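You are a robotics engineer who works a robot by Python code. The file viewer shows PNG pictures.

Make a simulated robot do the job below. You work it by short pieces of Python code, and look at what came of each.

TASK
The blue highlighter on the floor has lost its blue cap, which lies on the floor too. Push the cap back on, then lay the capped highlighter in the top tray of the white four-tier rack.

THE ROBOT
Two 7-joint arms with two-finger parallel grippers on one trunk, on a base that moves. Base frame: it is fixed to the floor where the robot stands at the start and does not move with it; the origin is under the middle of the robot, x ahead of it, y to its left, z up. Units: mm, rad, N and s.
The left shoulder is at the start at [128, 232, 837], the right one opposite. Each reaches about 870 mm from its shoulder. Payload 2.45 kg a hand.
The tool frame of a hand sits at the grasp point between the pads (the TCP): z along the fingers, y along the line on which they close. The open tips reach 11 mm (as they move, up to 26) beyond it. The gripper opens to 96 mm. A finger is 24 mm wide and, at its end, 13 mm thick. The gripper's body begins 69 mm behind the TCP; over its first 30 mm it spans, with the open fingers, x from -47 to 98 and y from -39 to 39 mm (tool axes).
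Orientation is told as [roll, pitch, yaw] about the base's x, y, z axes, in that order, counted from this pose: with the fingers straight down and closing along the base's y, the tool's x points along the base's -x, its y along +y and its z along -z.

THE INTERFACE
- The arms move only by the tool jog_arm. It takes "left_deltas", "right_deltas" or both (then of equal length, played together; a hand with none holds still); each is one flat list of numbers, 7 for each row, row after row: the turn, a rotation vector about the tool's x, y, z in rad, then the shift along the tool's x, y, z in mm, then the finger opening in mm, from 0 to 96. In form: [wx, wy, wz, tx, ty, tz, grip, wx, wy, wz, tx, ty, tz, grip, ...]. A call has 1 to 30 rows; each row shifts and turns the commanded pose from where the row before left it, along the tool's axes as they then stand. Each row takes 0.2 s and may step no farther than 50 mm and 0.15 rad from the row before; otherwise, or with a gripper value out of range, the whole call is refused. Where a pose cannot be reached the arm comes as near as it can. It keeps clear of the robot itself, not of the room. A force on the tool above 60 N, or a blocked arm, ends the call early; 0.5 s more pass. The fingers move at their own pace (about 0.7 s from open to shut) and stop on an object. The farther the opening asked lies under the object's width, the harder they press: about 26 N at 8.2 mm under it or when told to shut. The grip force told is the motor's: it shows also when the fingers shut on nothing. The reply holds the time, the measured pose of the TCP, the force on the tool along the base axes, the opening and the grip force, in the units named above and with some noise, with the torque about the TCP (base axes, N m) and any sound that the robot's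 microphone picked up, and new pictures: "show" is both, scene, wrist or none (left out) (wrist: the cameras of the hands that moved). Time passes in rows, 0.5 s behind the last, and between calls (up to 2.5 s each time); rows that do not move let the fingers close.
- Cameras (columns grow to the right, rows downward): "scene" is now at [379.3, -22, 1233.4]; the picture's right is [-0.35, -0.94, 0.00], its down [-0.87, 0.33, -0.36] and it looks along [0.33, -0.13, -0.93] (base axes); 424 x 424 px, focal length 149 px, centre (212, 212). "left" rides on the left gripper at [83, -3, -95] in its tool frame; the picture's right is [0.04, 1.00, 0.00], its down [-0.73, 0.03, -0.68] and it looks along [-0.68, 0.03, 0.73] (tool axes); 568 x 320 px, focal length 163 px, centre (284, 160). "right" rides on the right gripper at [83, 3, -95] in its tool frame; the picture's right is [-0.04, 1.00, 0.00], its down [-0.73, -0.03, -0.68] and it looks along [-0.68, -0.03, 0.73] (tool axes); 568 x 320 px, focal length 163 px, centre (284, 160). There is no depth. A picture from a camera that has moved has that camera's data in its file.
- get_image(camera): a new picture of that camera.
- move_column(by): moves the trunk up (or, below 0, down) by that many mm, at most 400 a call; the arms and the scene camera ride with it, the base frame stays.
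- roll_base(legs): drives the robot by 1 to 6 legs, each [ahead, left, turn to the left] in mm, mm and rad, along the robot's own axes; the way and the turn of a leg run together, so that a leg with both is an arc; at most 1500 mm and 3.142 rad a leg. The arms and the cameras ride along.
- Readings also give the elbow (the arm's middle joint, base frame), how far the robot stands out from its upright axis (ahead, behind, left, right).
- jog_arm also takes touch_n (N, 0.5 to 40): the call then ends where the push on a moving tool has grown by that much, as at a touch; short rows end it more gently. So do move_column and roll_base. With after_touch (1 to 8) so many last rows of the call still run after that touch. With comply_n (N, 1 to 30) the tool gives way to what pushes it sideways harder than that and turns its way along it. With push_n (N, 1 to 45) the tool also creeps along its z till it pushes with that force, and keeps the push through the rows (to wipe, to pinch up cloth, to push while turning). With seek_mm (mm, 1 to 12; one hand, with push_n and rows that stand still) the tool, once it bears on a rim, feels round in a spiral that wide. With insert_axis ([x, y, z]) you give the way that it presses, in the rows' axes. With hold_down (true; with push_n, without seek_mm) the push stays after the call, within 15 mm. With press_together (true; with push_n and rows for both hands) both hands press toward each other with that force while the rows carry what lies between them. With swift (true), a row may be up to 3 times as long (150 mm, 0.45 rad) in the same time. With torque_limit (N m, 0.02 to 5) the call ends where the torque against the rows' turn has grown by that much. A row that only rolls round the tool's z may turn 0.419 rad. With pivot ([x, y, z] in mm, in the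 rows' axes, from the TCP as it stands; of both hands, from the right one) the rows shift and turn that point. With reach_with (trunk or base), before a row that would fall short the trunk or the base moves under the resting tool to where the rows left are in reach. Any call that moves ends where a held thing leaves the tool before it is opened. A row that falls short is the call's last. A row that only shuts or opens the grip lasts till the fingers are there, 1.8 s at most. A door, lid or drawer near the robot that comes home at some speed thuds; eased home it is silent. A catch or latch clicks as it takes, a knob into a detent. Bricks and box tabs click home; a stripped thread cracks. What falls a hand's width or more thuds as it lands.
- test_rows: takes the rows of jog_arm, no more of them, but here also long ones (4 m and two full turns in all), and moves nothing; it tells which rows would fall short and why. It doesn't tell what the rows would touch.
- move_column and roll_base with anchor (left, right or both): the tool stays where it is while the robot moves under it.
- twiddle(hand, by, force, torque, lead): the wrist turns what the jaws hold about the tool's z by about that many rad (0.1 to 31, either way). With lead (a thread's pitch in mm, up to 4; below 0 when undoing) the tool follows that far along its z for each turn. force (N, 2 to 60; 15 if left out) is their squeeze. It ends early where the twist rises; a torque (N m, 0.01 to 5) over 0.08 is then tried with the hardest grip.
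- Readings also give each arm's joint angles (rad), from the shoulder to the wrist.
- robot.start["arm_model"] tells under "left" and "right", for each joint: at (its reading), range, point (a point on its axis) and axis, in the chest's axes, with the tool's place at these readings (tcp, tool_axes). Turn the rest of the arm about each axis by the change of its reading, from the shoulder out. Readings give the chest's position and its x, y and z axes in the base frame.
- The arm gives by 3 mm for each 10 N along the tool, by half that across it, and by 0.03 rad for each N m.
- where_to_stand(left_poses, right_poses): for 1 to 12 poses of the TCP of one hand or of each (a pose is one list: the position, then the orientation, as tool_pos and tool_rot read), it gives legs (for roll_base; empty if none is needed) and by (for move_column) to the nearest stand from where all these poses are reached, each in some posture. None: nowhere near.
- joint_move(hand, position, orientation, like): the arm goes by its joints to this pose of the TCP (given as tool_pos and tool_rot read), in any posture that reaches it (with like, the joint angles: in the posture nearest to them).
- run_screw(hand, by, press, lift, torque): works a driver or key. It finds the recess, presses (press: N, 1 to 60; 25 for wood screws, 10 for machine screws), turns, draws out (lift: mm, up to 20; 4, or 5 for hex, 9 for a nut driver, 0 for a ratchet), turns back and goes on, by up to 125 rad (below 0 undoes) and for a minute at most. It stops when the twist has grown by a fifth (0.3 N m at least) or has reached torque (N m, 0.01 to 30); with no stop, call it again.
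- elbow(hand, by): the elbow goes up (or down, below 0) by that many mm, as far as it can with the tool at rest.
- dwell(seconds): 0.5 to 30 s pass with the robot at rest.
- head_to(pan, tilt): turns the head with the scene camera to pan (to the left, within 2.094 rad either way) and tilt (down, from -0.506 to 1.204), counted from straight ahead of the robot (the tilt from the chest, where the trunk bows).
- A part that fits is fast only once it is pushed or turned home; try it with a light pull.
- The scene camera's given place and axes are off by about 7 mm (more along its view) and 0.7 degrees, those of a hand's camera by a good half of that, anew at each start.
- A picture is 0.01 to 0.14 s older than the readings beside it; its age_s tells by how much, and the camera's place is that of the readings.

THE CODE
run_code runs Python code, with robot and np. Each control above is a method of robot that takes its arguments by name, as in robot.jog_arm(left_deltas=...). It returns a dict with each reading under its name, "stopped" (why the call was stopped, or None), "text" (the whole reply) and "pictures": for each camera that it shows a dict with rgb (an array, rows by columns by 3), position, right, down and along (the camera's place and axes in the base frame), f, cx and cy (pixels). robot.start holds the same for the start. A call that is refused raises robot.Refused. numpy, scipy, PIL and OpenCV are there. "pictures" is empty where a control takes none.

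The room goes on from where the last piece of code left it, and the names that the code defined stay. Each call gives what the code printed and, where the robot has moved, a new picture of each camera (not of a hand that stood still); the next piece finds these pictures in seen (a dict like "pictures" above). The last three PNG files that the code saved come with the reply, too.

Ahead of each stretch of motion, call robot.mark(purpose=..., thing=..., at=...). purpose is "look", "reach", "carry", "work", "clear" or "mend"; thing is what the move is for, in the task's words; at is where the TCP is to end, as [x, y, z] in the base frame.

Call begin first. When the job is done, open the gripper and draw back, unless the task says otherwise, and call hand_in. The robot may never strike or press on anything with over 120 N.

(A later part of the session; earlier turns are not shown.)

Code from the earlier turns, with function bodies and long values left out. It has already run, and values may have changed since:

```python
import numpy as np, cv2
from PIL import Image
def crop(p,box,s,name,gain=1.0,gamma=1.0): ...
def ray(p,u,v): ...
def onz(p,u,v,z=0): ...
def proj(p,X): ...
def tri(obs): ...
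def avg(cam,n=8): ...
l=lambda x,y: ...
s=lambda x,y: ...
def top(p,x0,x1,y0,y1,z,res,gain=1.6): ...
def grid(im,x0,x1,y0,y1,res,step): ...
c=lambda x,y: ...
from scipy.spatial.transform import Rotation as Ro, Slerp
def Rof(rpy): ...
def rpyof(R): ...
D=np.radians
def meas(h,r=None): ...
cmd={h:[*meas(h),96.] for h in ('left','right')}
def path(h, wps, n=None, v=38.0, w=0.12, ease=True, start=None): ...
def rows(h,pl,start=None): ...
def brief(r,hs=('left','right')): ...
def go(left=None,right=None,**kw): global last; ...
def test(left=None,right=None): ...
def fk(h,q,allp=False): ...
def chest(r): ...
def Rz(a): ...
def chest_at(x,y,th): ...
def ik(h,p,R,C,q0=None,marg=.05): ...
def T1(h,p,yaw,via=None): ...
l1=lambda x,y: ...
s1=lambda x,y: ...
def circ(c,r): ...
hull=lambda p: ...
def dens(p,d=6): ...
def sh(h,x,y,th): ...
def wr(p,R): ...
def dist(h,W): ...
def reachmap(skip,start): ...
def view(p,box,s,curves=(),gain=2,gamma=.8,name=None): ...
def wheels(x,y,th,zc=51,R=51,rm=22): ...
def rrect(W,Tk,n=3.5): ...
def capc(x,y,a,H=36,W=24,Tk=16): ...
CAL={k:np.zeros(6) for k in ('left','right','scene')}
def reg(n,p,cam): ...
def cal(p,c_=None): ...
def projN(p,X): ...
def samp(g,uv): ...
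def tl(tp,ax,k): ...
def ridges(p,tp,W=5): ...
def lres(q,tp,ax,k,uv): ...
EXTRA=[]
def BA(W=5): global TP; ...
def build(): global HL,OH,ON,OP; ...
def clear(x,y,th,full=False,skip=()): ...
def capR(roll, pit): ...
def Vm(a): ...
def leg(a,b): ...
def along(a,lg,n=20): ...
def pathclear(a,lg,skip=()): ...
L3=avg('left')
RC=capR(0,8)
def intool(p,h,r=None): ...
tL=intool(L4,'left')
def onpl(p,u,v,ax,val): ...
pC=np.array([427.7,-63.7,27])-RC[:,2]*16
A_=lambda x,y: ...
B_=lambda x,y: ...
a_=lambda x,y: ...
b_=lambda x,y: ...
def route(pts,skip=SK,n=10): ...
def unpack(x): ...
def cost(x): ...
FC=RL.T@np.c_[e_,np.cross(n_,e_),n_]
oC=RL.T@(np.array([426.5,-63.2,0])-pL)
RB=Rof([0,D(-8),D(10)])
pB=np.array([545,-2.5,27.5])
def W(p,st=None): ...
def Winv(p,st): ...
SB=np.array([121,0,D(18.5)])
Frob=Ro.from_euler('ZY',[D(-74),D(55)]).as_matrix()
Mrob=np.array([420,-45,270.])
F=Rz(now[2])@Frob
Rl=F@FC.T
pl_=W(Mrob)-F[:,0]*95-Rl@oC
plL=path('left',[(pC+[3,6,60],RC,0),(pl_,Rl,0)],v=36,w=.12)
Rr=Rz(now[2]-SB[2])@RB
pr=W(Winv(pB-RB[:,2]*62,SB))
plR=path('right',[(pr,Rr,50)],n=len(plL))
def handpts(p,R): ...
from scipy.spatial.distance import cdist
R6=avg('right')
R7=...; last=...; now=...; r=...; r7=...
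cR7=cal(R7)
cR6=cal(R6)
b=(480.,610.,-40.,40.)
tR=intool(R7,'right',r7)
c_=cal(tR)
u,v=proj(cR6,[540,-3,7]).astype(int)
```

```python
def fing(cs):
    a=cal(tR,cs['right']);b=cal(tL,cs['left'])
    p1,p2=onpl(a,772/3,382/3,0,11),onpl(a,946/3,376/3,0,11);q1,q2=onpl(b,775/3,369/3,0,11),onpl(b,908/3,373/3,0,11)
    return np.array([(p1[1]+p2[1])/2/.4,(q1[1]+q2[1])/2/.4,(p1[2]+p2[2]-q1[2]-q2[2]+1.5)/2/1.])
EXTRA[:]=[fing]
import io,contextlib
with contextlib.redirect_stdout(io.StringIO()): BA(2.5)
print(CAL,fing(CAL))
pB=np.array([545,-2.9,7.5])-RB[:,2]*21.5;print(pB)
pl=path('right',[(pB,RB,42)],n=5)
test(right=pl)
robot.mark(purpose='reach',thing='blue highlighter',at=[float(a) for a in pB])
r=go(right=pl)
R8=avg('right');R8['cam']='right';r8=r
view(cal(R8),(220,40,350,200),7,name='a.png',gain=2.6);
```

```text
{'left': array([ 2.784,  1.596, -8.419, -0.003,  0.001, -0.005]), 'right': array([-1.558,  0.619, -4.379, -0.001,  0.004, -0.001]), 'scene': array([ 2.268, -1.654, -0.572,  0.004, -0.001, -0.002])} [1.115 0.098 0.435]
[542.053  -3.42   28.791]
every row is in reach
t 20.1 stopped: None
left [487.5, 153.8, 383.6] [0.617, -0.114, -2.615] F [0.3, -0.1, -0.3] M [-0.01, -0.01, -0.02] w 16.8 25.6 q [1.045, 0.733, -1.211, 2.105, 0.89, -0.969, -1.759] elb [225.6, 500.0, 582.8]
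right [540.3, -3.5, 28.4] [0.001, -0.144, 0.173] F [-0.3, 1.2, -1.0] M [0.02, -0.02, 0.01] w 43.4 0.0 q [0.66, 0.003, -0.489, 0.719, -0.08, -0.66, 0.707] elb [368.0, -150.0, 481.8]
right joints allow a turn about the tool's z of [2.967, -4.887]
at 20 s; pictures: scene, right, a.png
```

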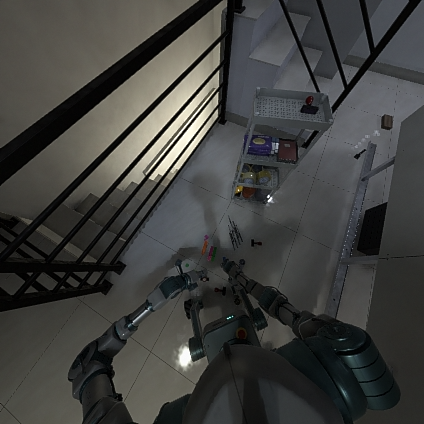

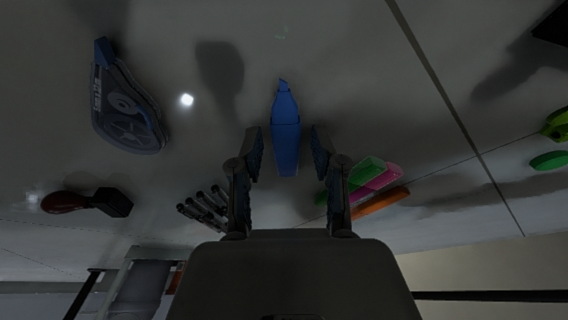

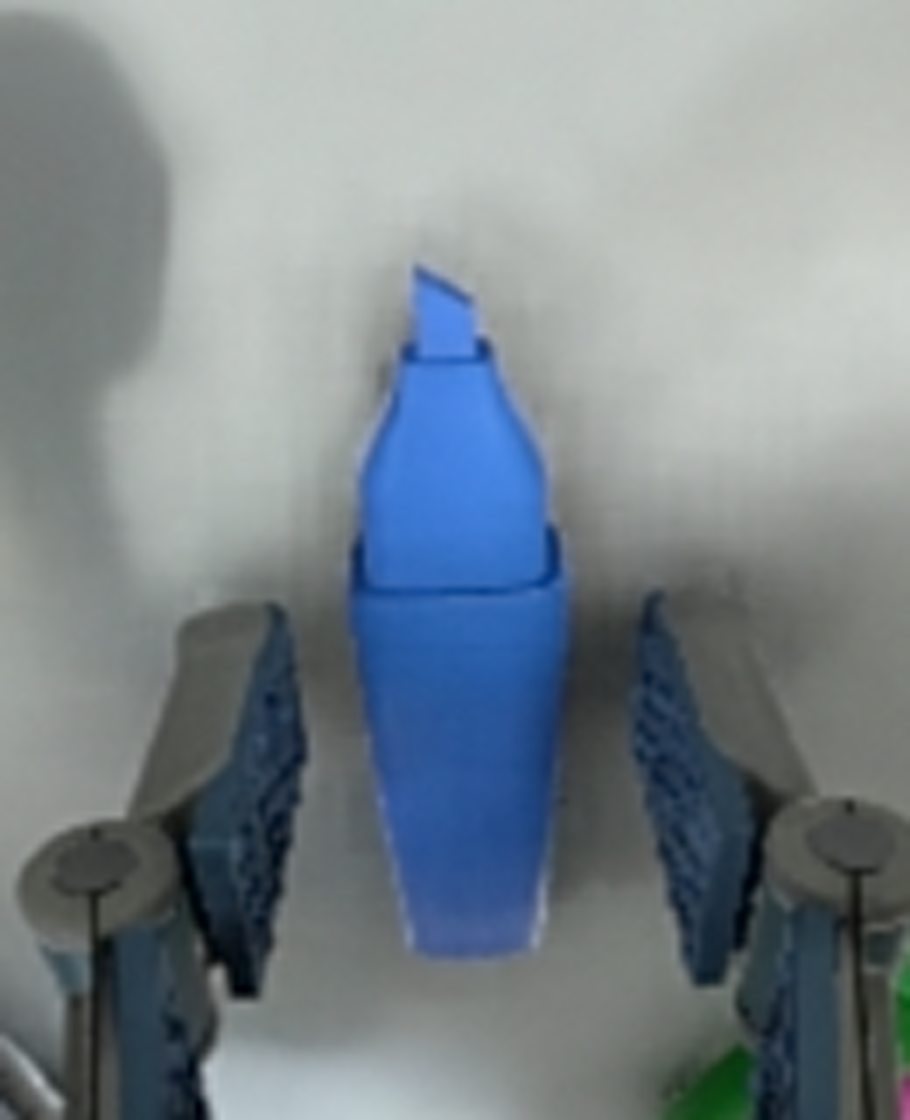

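```python
r=go(right=[(pB,RB,g) for g in (35,29,23,15,0)])
R9=avg('right');R9['cam']='right';r9=r
Image.fromarray(np.hstack([view(cal(p),(245,65,330,190),8,gain=2.6) for p in (R8,R9)])).save('a.png')
pR,RR=meas('right')
FB=RR.T@Rz(D(10));oB=RR.T@(np.array([521.3,-6.9,7.3])-pR);print(FB,oB)
now=np.array(last['robot x, y, heading']);F=Rz(now[2])@Frob;M=W(Mrob)
Rr=F@FB.T;pr=M-Rr@oB;Rl=F@FC.T;pl_=M-F[:,0]*48-Rl@oC
plR=path('right',[(pB+[-4,0,50],RB,0),(pr+F[:,0]*40,Slerp([0,1],Ro.from_matrix([RB,Rr]))(.85).as_matrix(),0),(pr,Rr,0)],v=36,w=.13)
plL=path('left',[(pl_,Rl,0)],n=len(plR))
print(len(plR),[int(cdist(handpts(*a[:2]),handpts(*b[:2])).min()) for a,b in zip(plL,plR)])
print([(F.T@((b[0]+b[1]@(oB-FB[:,0]*30))-(a[0]+a[1]@oC))).round() for a,b in zip(plL,plR)][-8:])
test(left=plL,right=plR)
```

```text
t 21.8 stopped: None
left [487.5, 153.8, 383.6] [0.617, -0.114, -2.615] F [0.5, 0.5, 0.6] M [0.0, 0.01, -0.01] w 16.8 25.5 q [1.047, 0.733, -1.211, 2.105, 0.89, -0.969, -1.759] elb [225.6, 500.0, 582.8]
right [541.7, -3.7, 27.7] [-0.001, -0.139, 0.173] F [0.9, -0.4, -0.5] M [-0.04, -0.02, 0.0] w 24.8 23.6 q [0.665, 0.0, -0.489, 0.71, -0.084, -0.663, 0.709] elb [365.8, -149.4, 483.8]
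left_mean force [-0.11, -0.04, -0.14]
right_mean force [-0.08, 0.25, 0.19]
right joints allow a turn about the tool's z of [2.967, -4.887]
[[-0.99   0.002 -0.139]
 [ 0.002  1.    -0.001]
 [ 0.139 -0.001 -0.99 ]] [23.274  0.377 17.342]
14 [187, 169, 161, 160, 156, 141, 131, 112, 98, 90, 89, 92, 98, 93]
[array([175., -56., -46.]), array([151., -47., -39.]), array([128., -37., -31.]), array([106., -27., -23.]), array([ 84., -18., -14.]), array([59., -9., -7.]), array([35., -3., -2.]), array([18.,  0.,  0.])]
every row is in reach
at 22 s; pictures: scene, right, a.png
```

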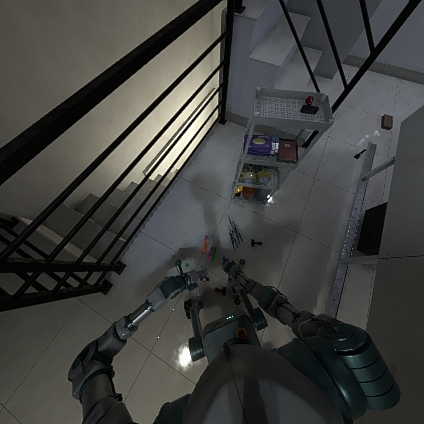

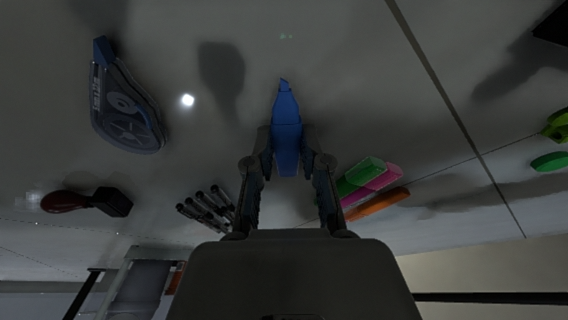

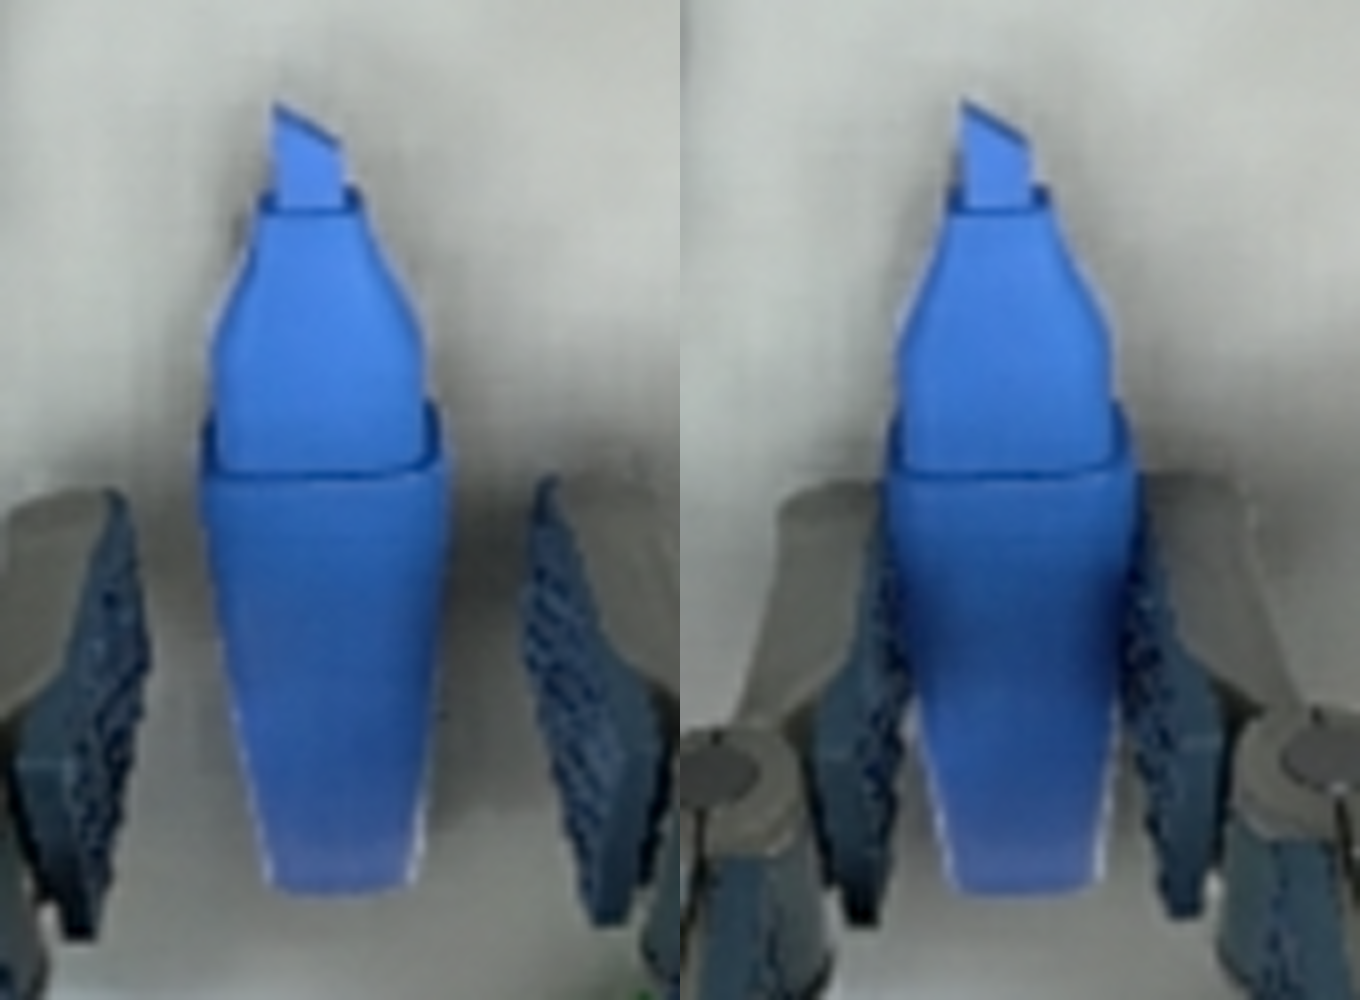

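```python
robot.mark(purpose='carry',thing='blue highlighter',at=[float(a) for a in pr])
r=go(left=plL,right=plR)
def bodyc(o,Fm):
    cs=[o+np.c_[np.full(41,e),rrect(w,t,4.5)]@Fm.T for e,w,t in ((0,24.5,14.8),(-22,9,6),(74,21,13))]
    return cs+[o+np.array([[-22,-2.7,0],[-30.5,-2.7,0],[-27.5,2.7,0],[-22,2.7,0]])@Fm.T]
def capm(o,Fm): return [o+np.c_[np.full(41,e),rrect(w,t,4.5)]@Fm.T for e,w,t in ((0,24.5,15),(-37,22,13.5))]
def objs():
    pL,RL=meas('left');pR,RR=meas('right')
    return pL+RL@oC,RL@FC,pR+RR@oB,RR@FB
def look(over=True):
    global La,Ra
    La=avg('left');La['cam']='left';Ra=avg('right');Ra['cam']='right'
    oc,Fc,ob,Fb=objs();print('cap in body frame',Fb.T@(oc-ob),np.degrees(Ro.from_matrix(Fb.T@Fc).as_rotvec()))
    cs=bodyc(ob,Fb)+capm(oc,Fc)
    for p,box,nm in ((La,(240,60,330,170),'a.png'),(Ra,(240,10,330,140),'b.png')):
        Image.fromarray(np.hstack([view(cal(p),box,9,gain=2.4),view(cal(p),box,9,cs,gain=2.4)])).save(nm)
    return La,Ra,last
V1=look()
```

```text
t 25.1 stopped: None
left [503.7, 134.7, 343.9] [0.617, -0.114, -2.615] F [0.5, -0.7, 0.4] M [-0.01, 0.01, 0.01] w 16.8 25.1 q [1.033, 0.634, -1.244, 1.953, 0.855, -0.915, -1.801] elb [242.6, 472.1, 564.1]
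right [547.4, 68.3, 265.0] [0.004, 0.819, -0.956] F [0.7, -0.4, 0.1] M [-0.02, 0.03, 0.03] w 24.8 23.9 q [0.569, -0.12, 0.096, 1.473, 0.649, -1.737, 1.216] elb [334.2, -134.4, 479.8]
left joints allow a turn about the tool's z of [3.142, -4.712]
right joints allow a turn about the tool's z of [1.571, -4.538]
cap in body frame [-47.688   1.927   0.094] [ 0.148 -0.035 -0.35 ]
at 25 s; pictures: scene, right, left, a.png, b.png
```

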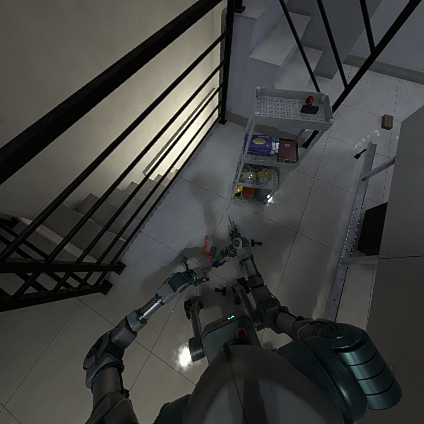

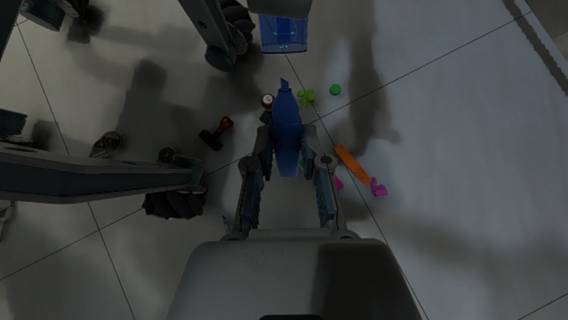

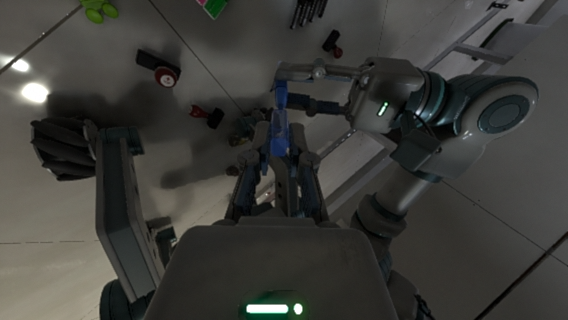

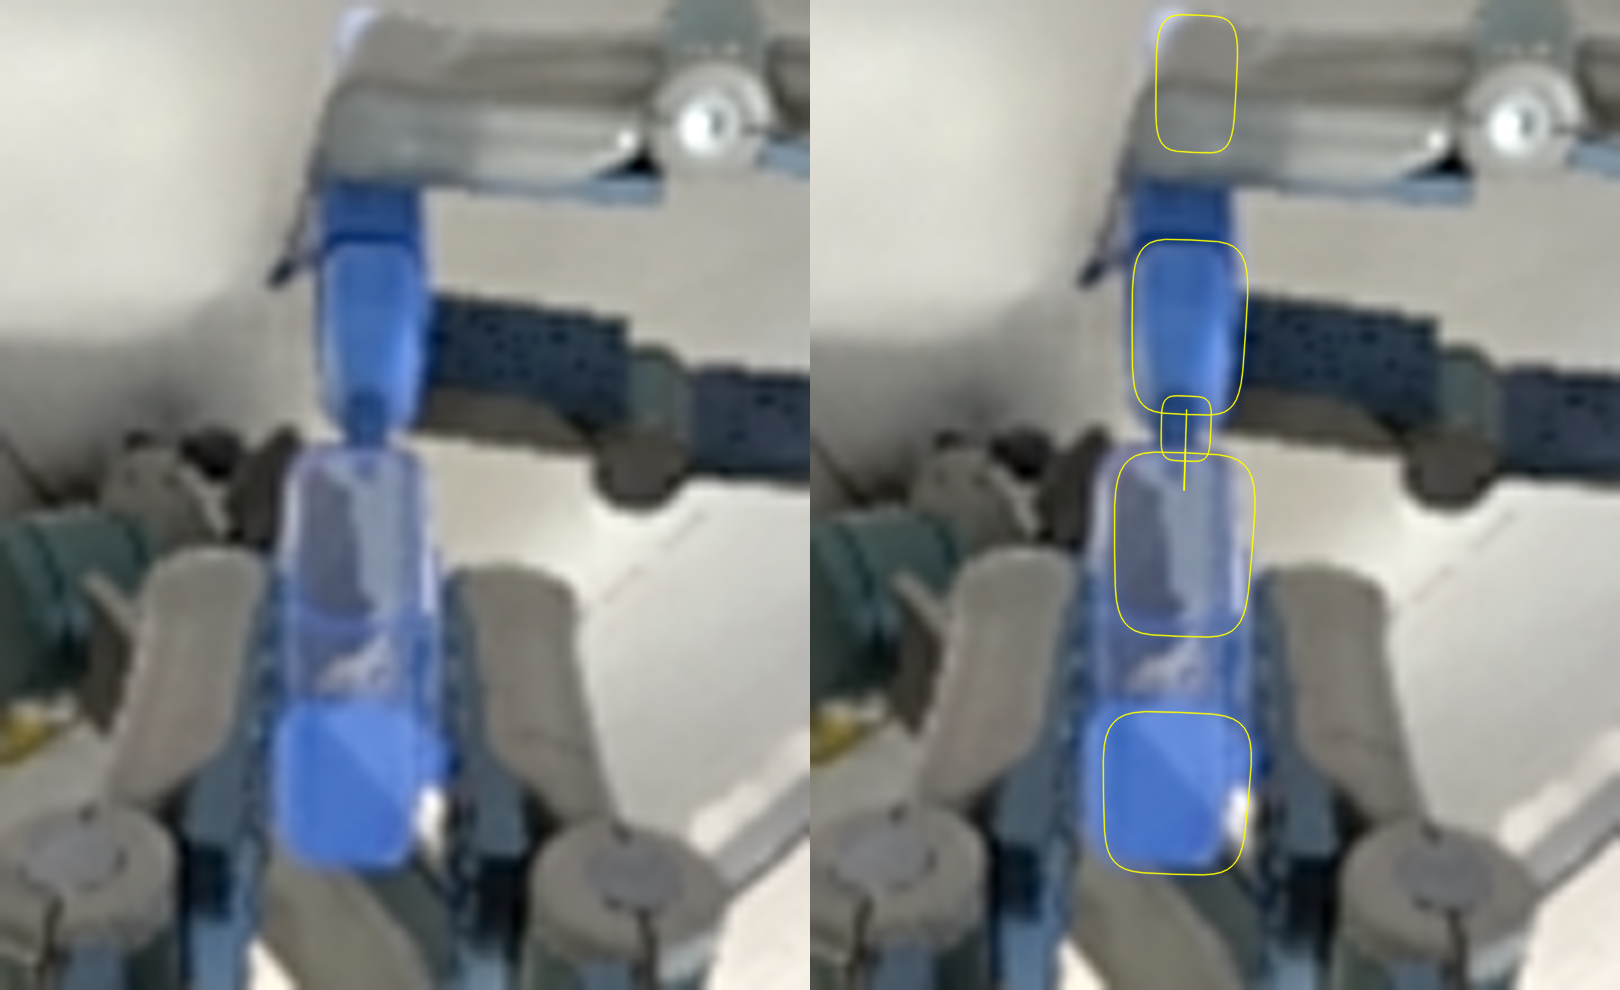

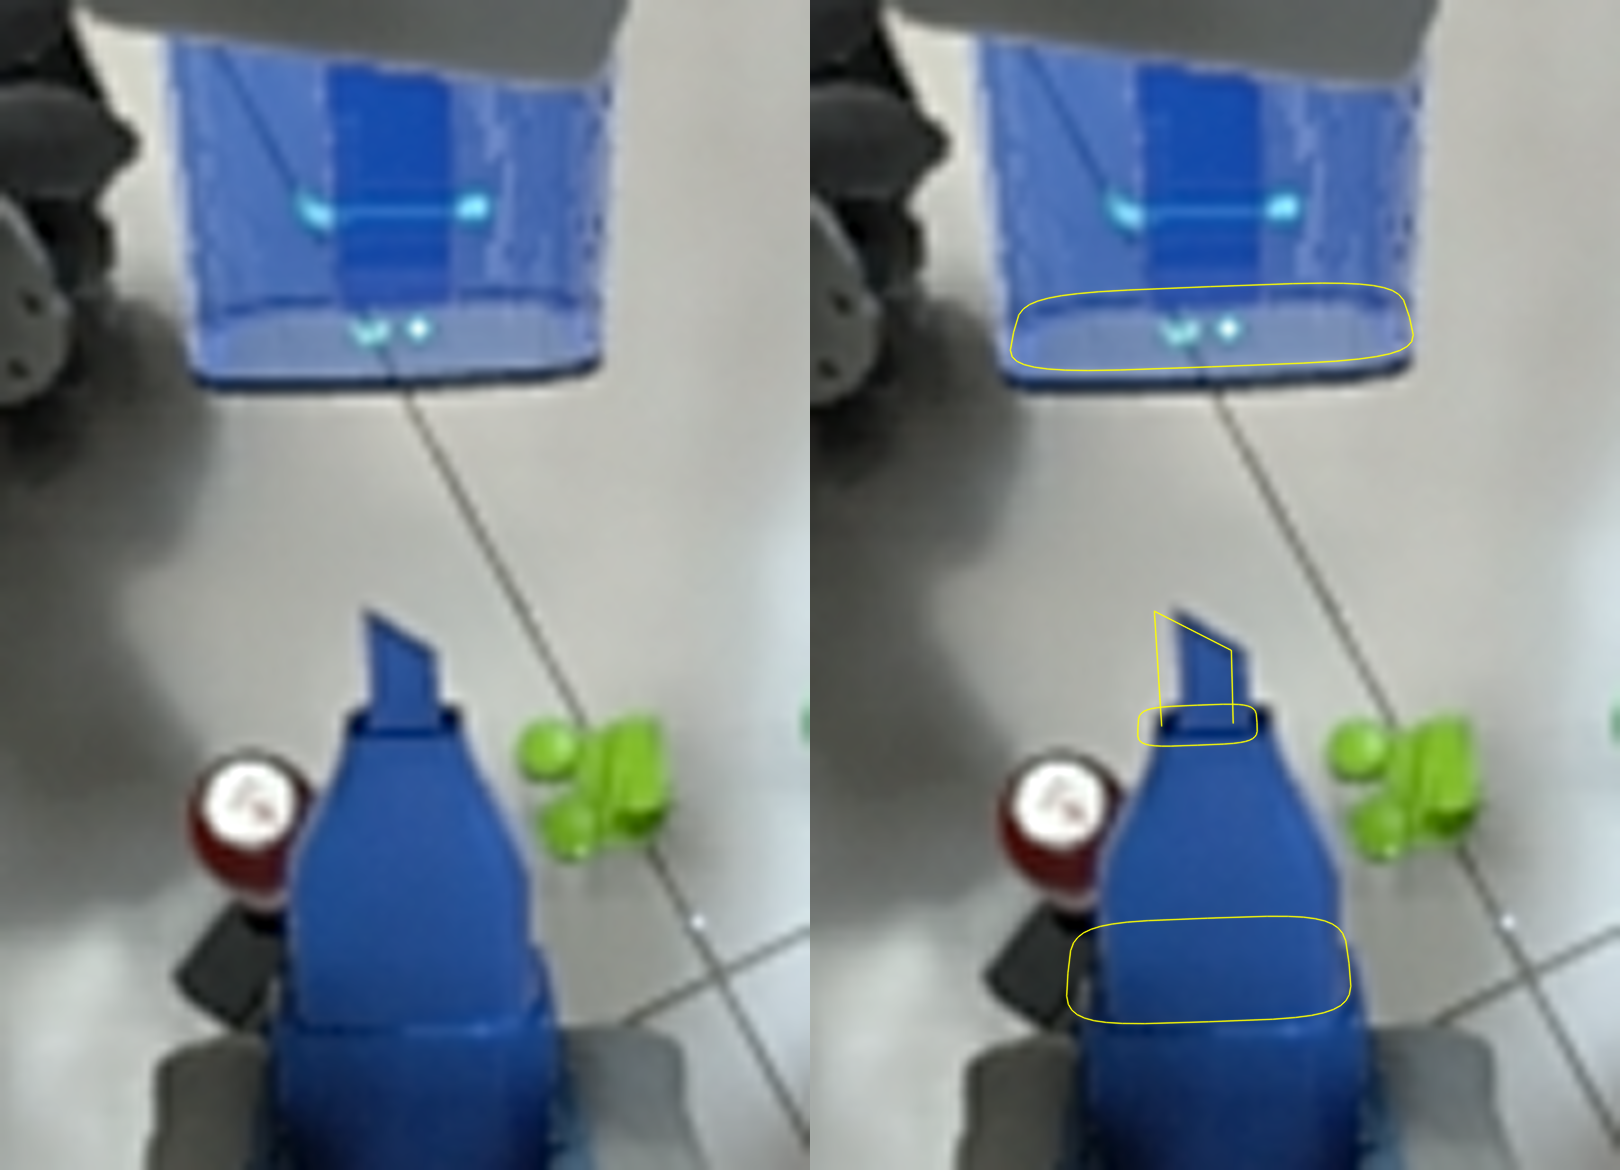

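```python
oC=oC+FC@[1.0,-0.4,-1.8];oB=oB+FB@[0,1.4,-1.0]
oc,Fc,ob,Fb=objs();d=Fb.T@(oc-ob);print(d)
mv=Fb@(np.array([-15,0,0])-d)
tgt=cmd['left'][0]+mv
robot.mark(purpose='work',thing='blue cap',at=[float(a) for a in tgt+Fb[:,0]*15])
r=go(left=path('left',[(tgt,cmd['left'][1],0)],n=7,ease=False),touch_n=3.5)
V2=look()
```

```text
[-46.689   0.125  -0.706]
t 26.8 stopped: None
left [514.7, 118.8, 317.9] [0.617, -0.114, -2.617] F [0.2, 0.6, -0.7] M [-0.02, 0.02, 0.02] w 16.8 25.3 q [1.028, 0.564, -1.264, 1.848, 0.841, -0.878, -1.831] elb [249.0, 456.3, 551.7]
right [547.2, 68.2, 264.8] [0.006, 0.819, -0.954] F [0.1, -0.4, 0.3] M [0.02, 0.0, -0.05] w 24.8 23.6 q [0.569, -0.119, 0.094, 1.473, 0.648, -1.737, 1.216] elb [331.1, -136.0, 479.9]
left joints allow a turn about the tool's z of [3.142, -4.538]
cap in body frame [-14.443   0.092   0.296] [ 0.222 -0.036 -0.498]
at 27 s; pictures: scene, left, a.png, b.png
```

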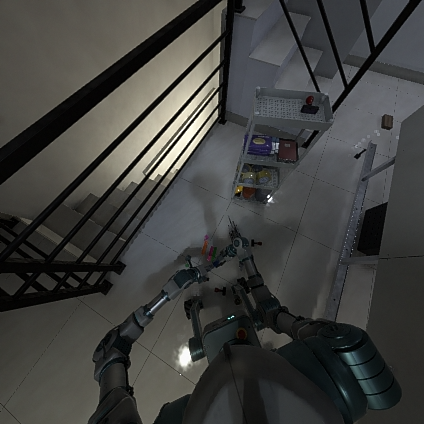

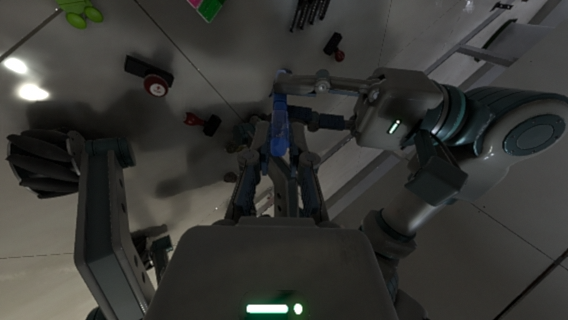

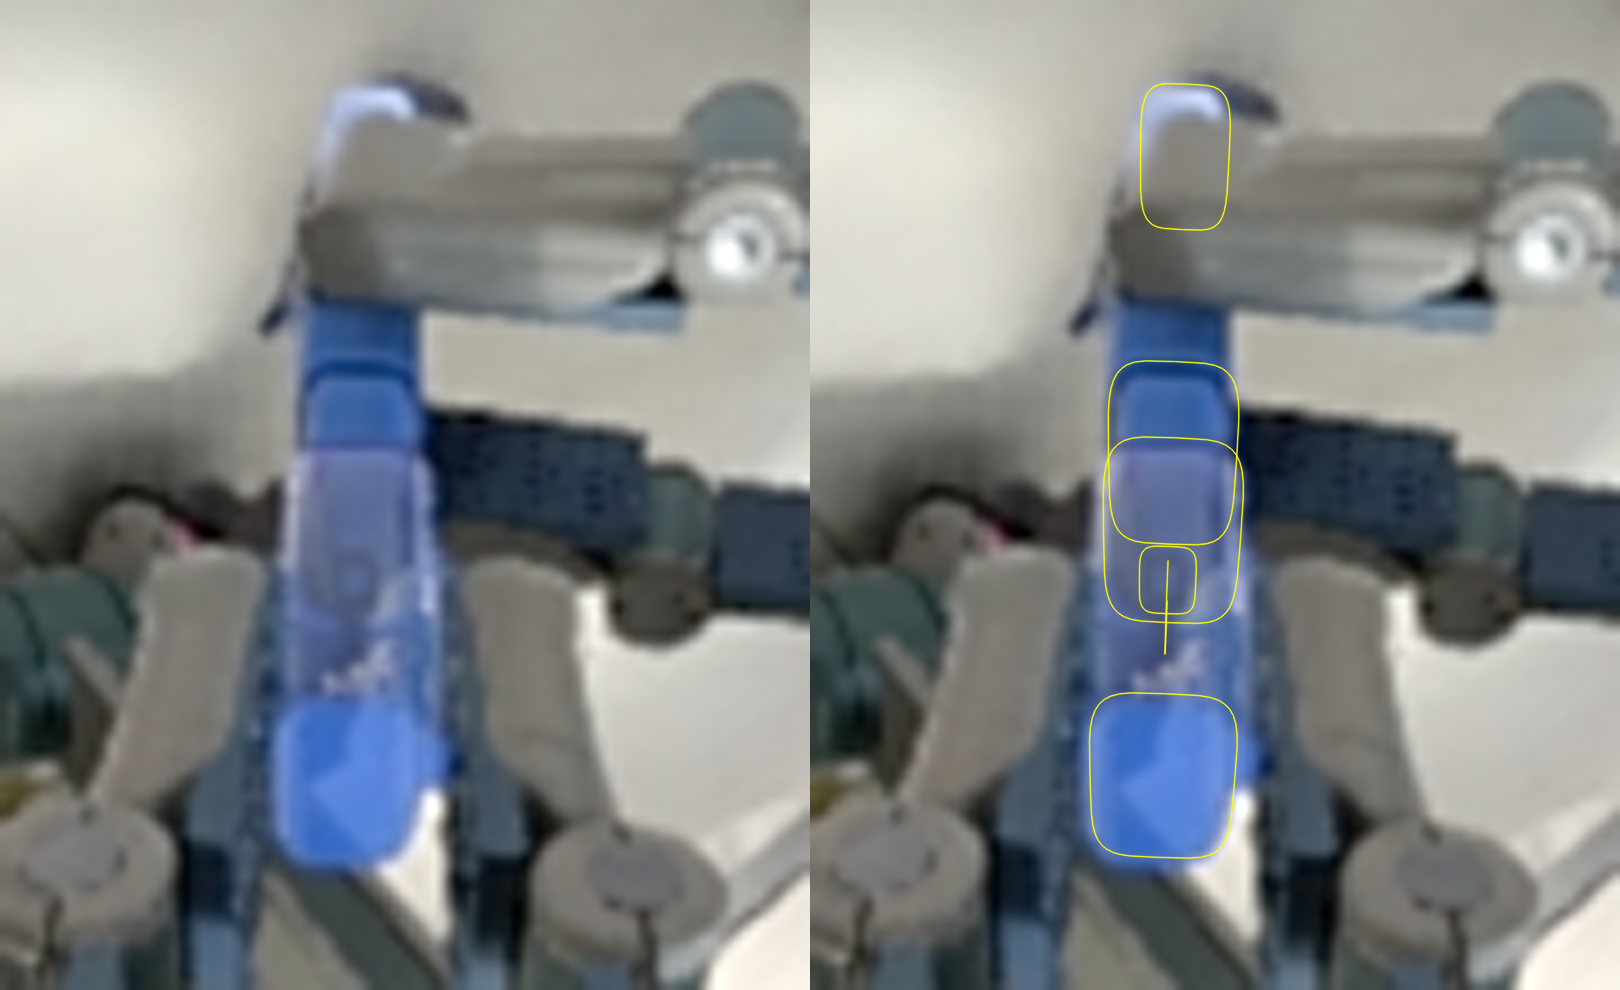

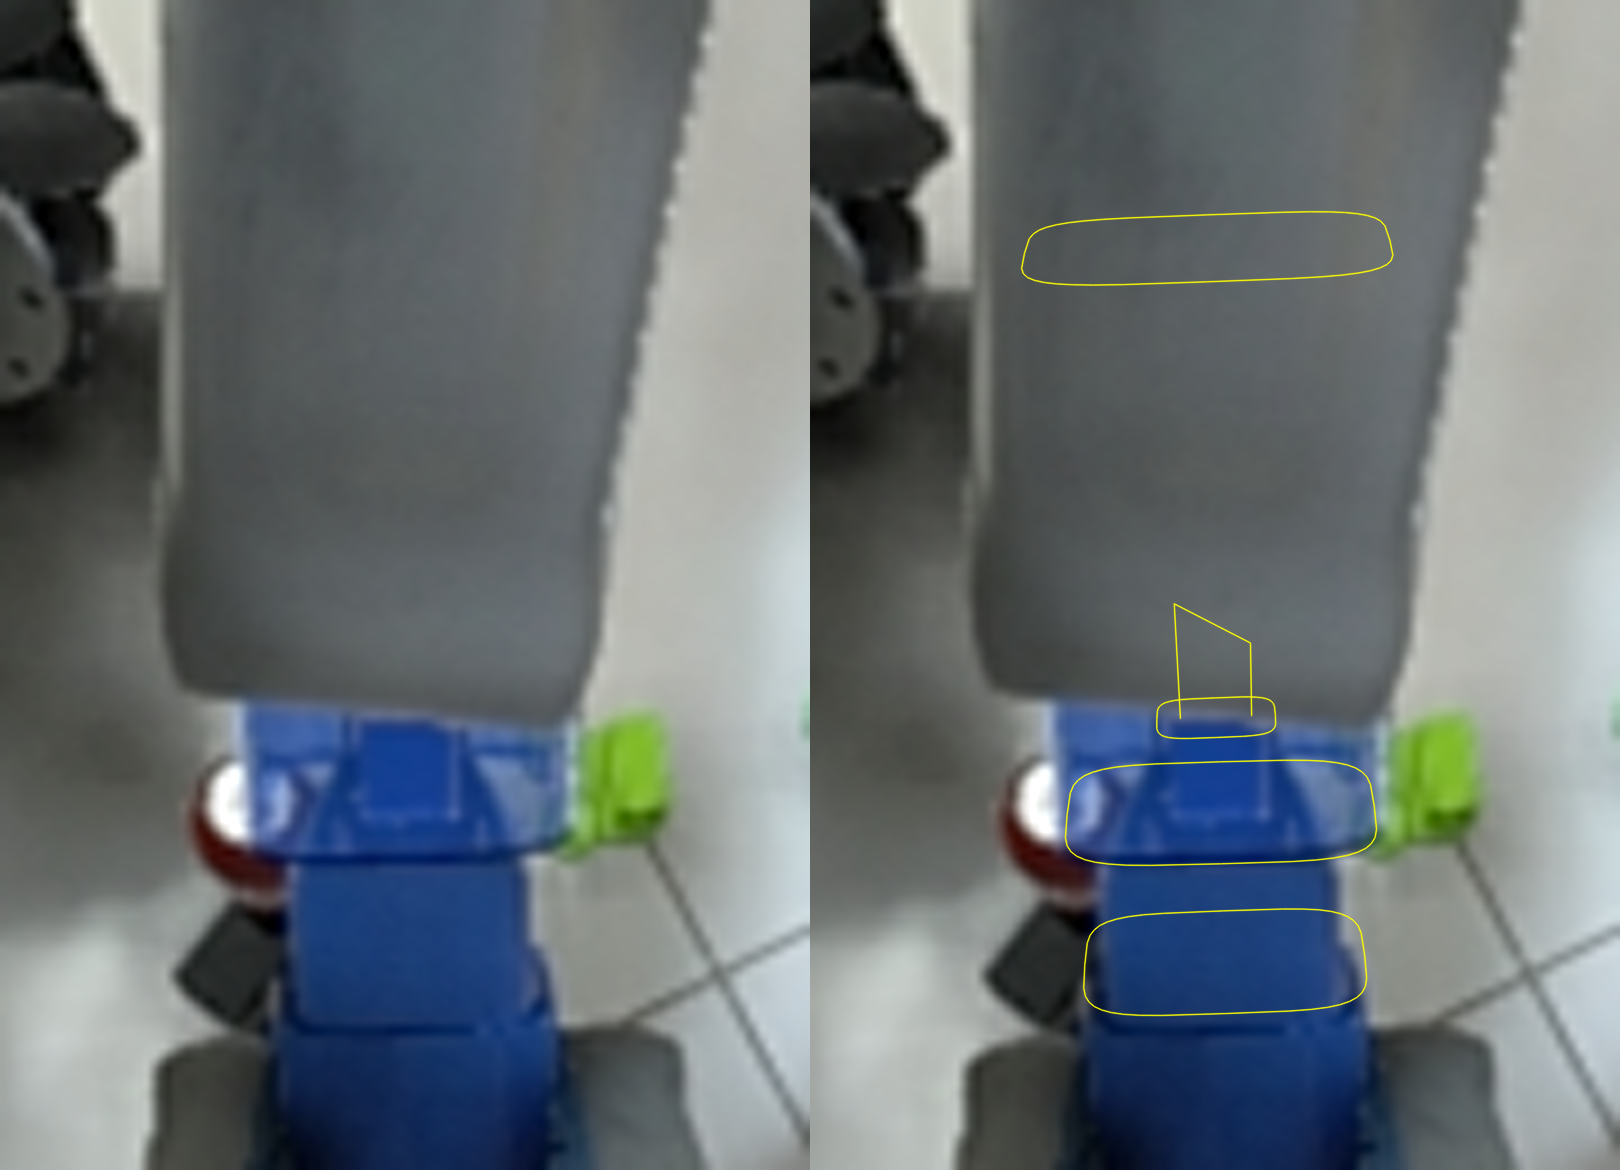

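```python
oc,Fc,ob,Fb=objs();e=Fb[:,0];p0,Rl=cmd['left'][:2]
pl=[(p0+e*s_,Rl,0) for s_ in (3,6,9,11.5,13.5,15.5,17,18.5,20,21.5,23,24.5,26)]
r=go(left=pl,touch_n=20);print(r['text'][-400:])
print('F',Fb.T@r['left_wrist_force'],Fb.T@r['right_wrist_force'])
V3=look()
```

```text
t 29.7 stopped: None
left [519.5, 108.3, 301.0] [0.62, -0.115, -2.62] F [-8.3, 4.4, 11.5] M [-0.12, 0.06, -0.1] w 16.8 25.7 q [1.026, 0.517, -1.278, 1.768, 0.848, -0.846, -1.862] elb [256.8, 441.3, 541.9]
right [548.9, 65.9, 262.1] [-0.006, 0.812, -0.972] F [7.4, -4.7, -11.8] M [-0.21, -0.07, -0.06] w 24.8 24.0 q [0.571, -0.117, 0.098, 1.464, 0.642, -1.731, 1.22] elb [334.8, -137.2, 481.5]
left joints allow a turn about the tool's z of [3.142, -4.363]
heard snap

right_elbow: [334.8, -137.2, 481.5]
left joints allow a turn about the tool's z of: [3.142, -4.363]
trunk travel left (down, up): [0.0, 566.0]
robot x, y, heading: [120.8, -2.5, 0.332]
stands out: [520.0, 305.0, 448.0, 294.0]
chest position: [236.9, 37.7, 831.7]
chest axes: [[0.7836, 0.2672, -0.5608], [-0.3229, 0.9464, -0.0003], [0.5307, 0.1813, 0.8279]]
head pan, tilt: [-0.36, 1.201]
heard: snap
F [-14.244  -4.192  -0.22 ] [14.328  3.281 -0.172]
cap in body frame [ 1.903 -2.565 -0.662] [0.144 0.201 0.046]
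at 30 s; pictures: scene, right, left, a.png, b.png
```

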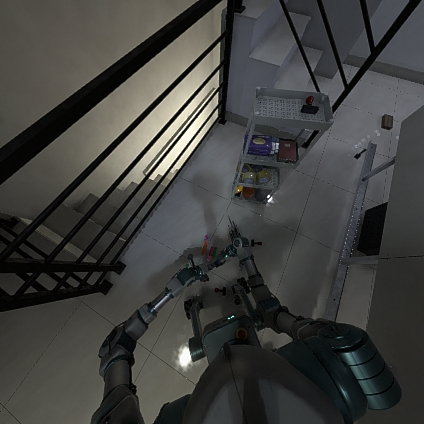

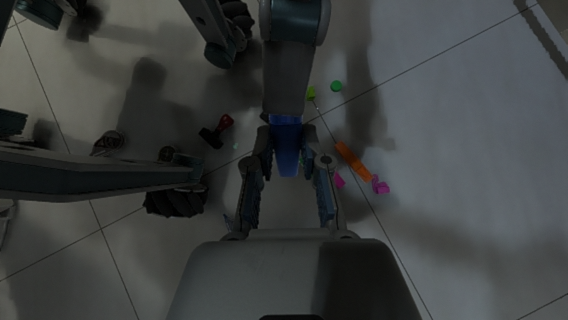

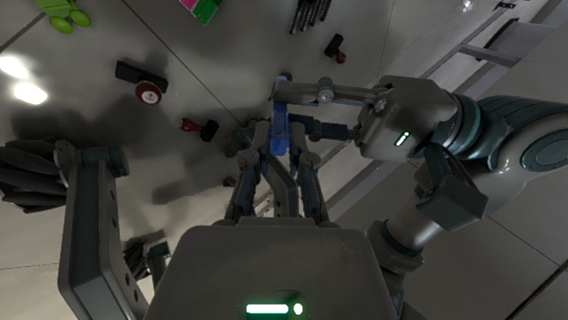

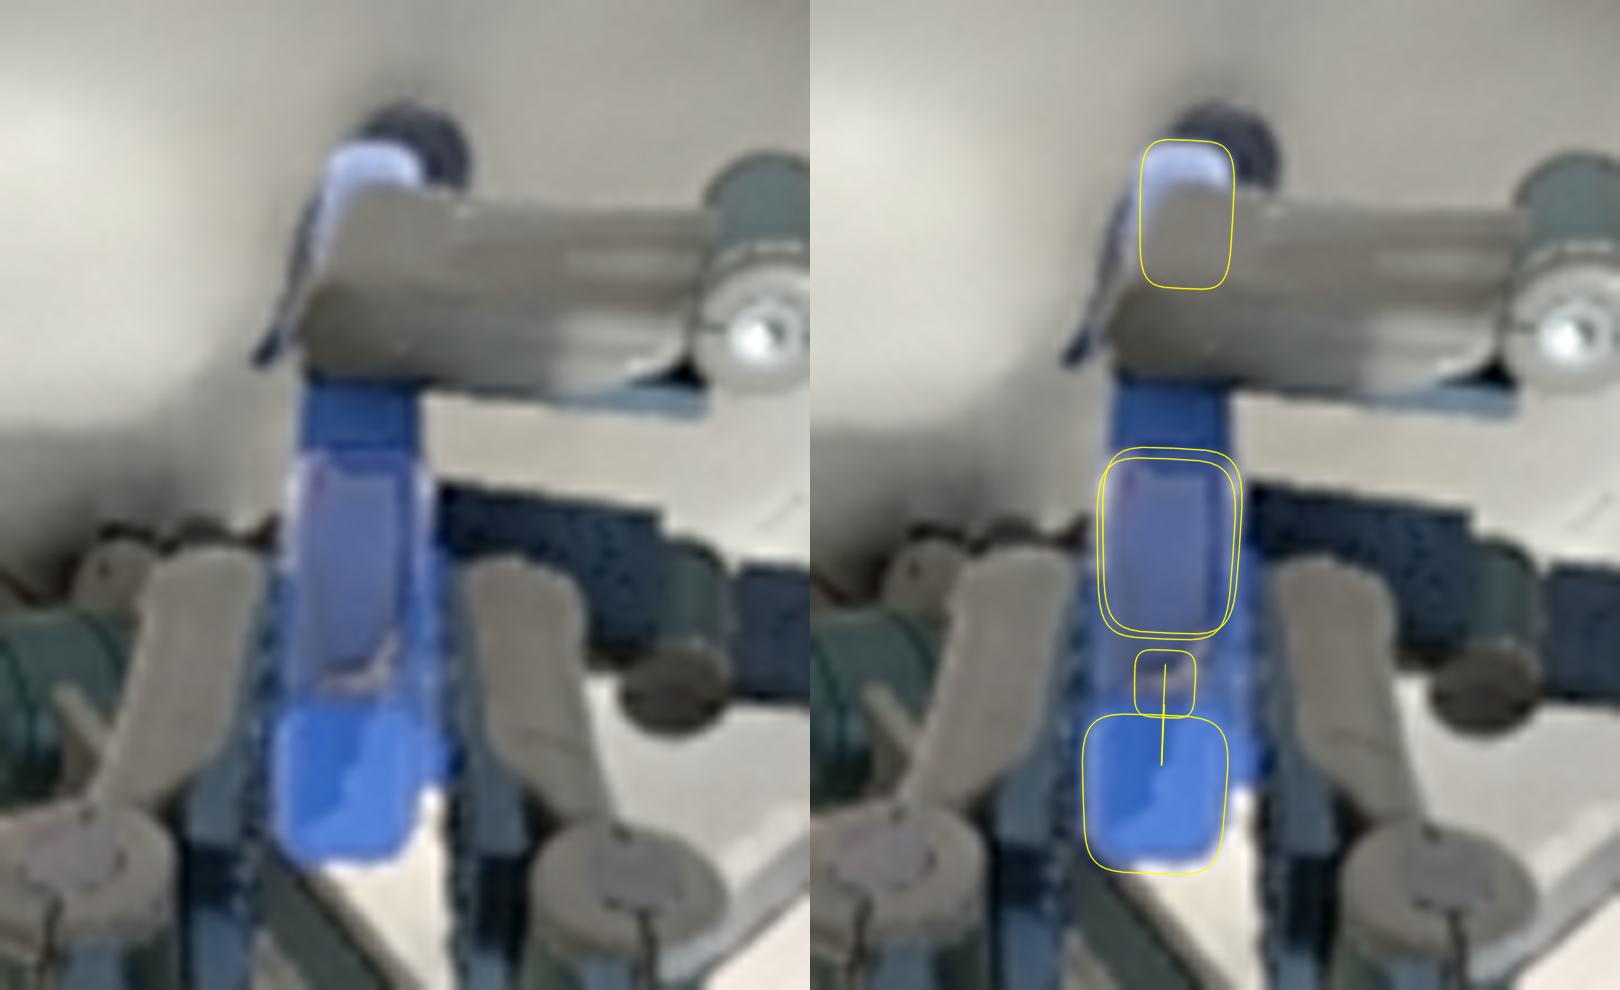

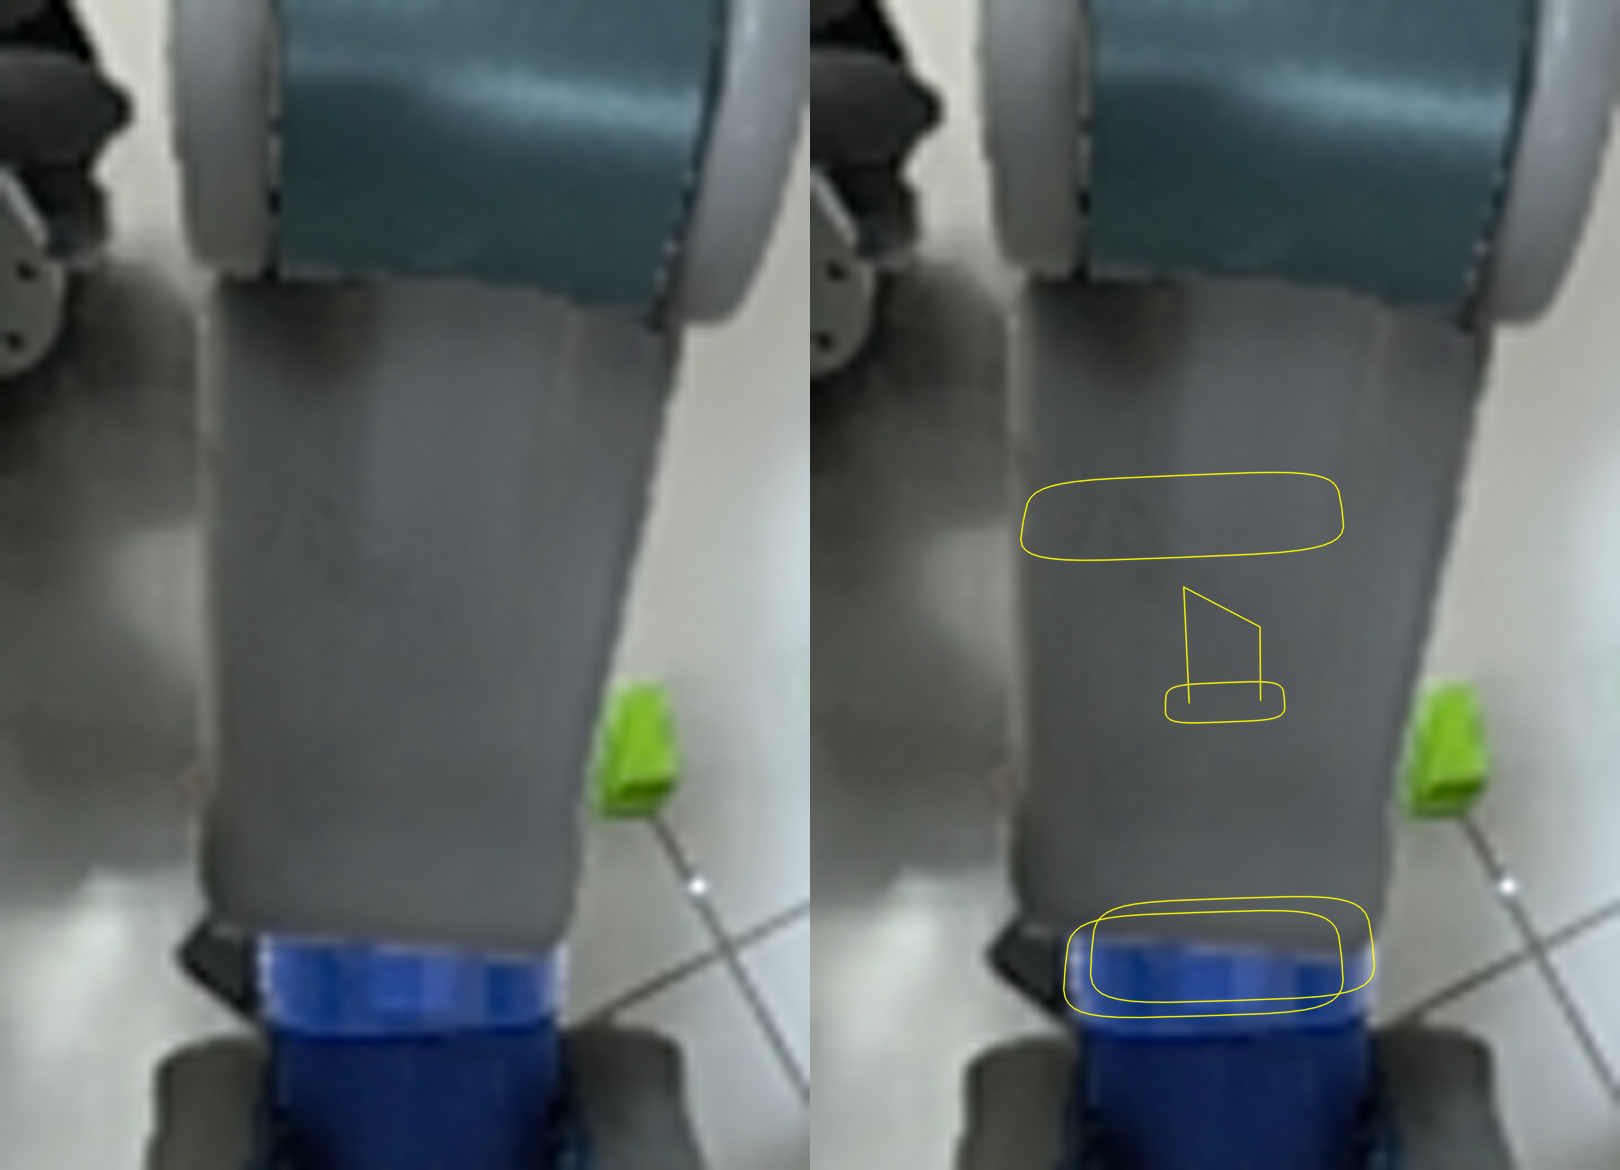

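```python
p1=cmd['left'][0].copy()
robot.mark(purpose='work',thing='blue cap',at=[float(a) for a in p1-e*10.5])
r=go(left=[(p1-e*s_,Rl,0) for s_ in (3,6,8,9.5,10.5,10.5,10.5,10.5)])
print('F',Fb.T@r['left_mean force'],Fb.T@r['right_mean force'],Fb.T@r['left_wrist_force'],Fb.T@r['right_wrist_force'])
V4=look()
```

```text
t 31.3 stopped: None
left [518.5, 110.6, 303.8] [0.616, -0.113, -2.616] F [-0.7, -1.0, -1.2] M [0.06, 0.04, 0.01] w 16.8 25.1 q [1.026, 0.527, -1.276, 1.789, 0.836, -0.857, -1.845] elb [257.2, 444.2, 543.6]
right [546.9, 68.8, 265.2] [-0.004, 0.821, -0.963] F [0.3, 0.9, 0.2] M [-0.08, 0.01, -0.03] w 24.8 24.0 q [0.569, -0.12, 0.096, 1.471, 0.648, -1.738, 1.22] elb [331.3, -136.5, 480.2]
left_mean force [-0.44, 0.19, -0.28]
right_mean force [0.43, -0.18, -0.04]
left joints allow a turn about the tool's z of [3.142, -4.363]
F [-0.007 -0.252 -0.494] [0.261 0.248 0.299] [ 1.215 -1.155 -0.346] [-0.484  0.764 -0.349]
cap in body frame [ 2.948 -1.702 -0.293] [ 0.362 -0.097 -0.042]
at 31 s; pictures: scene, right, left, a.png, b.png
```

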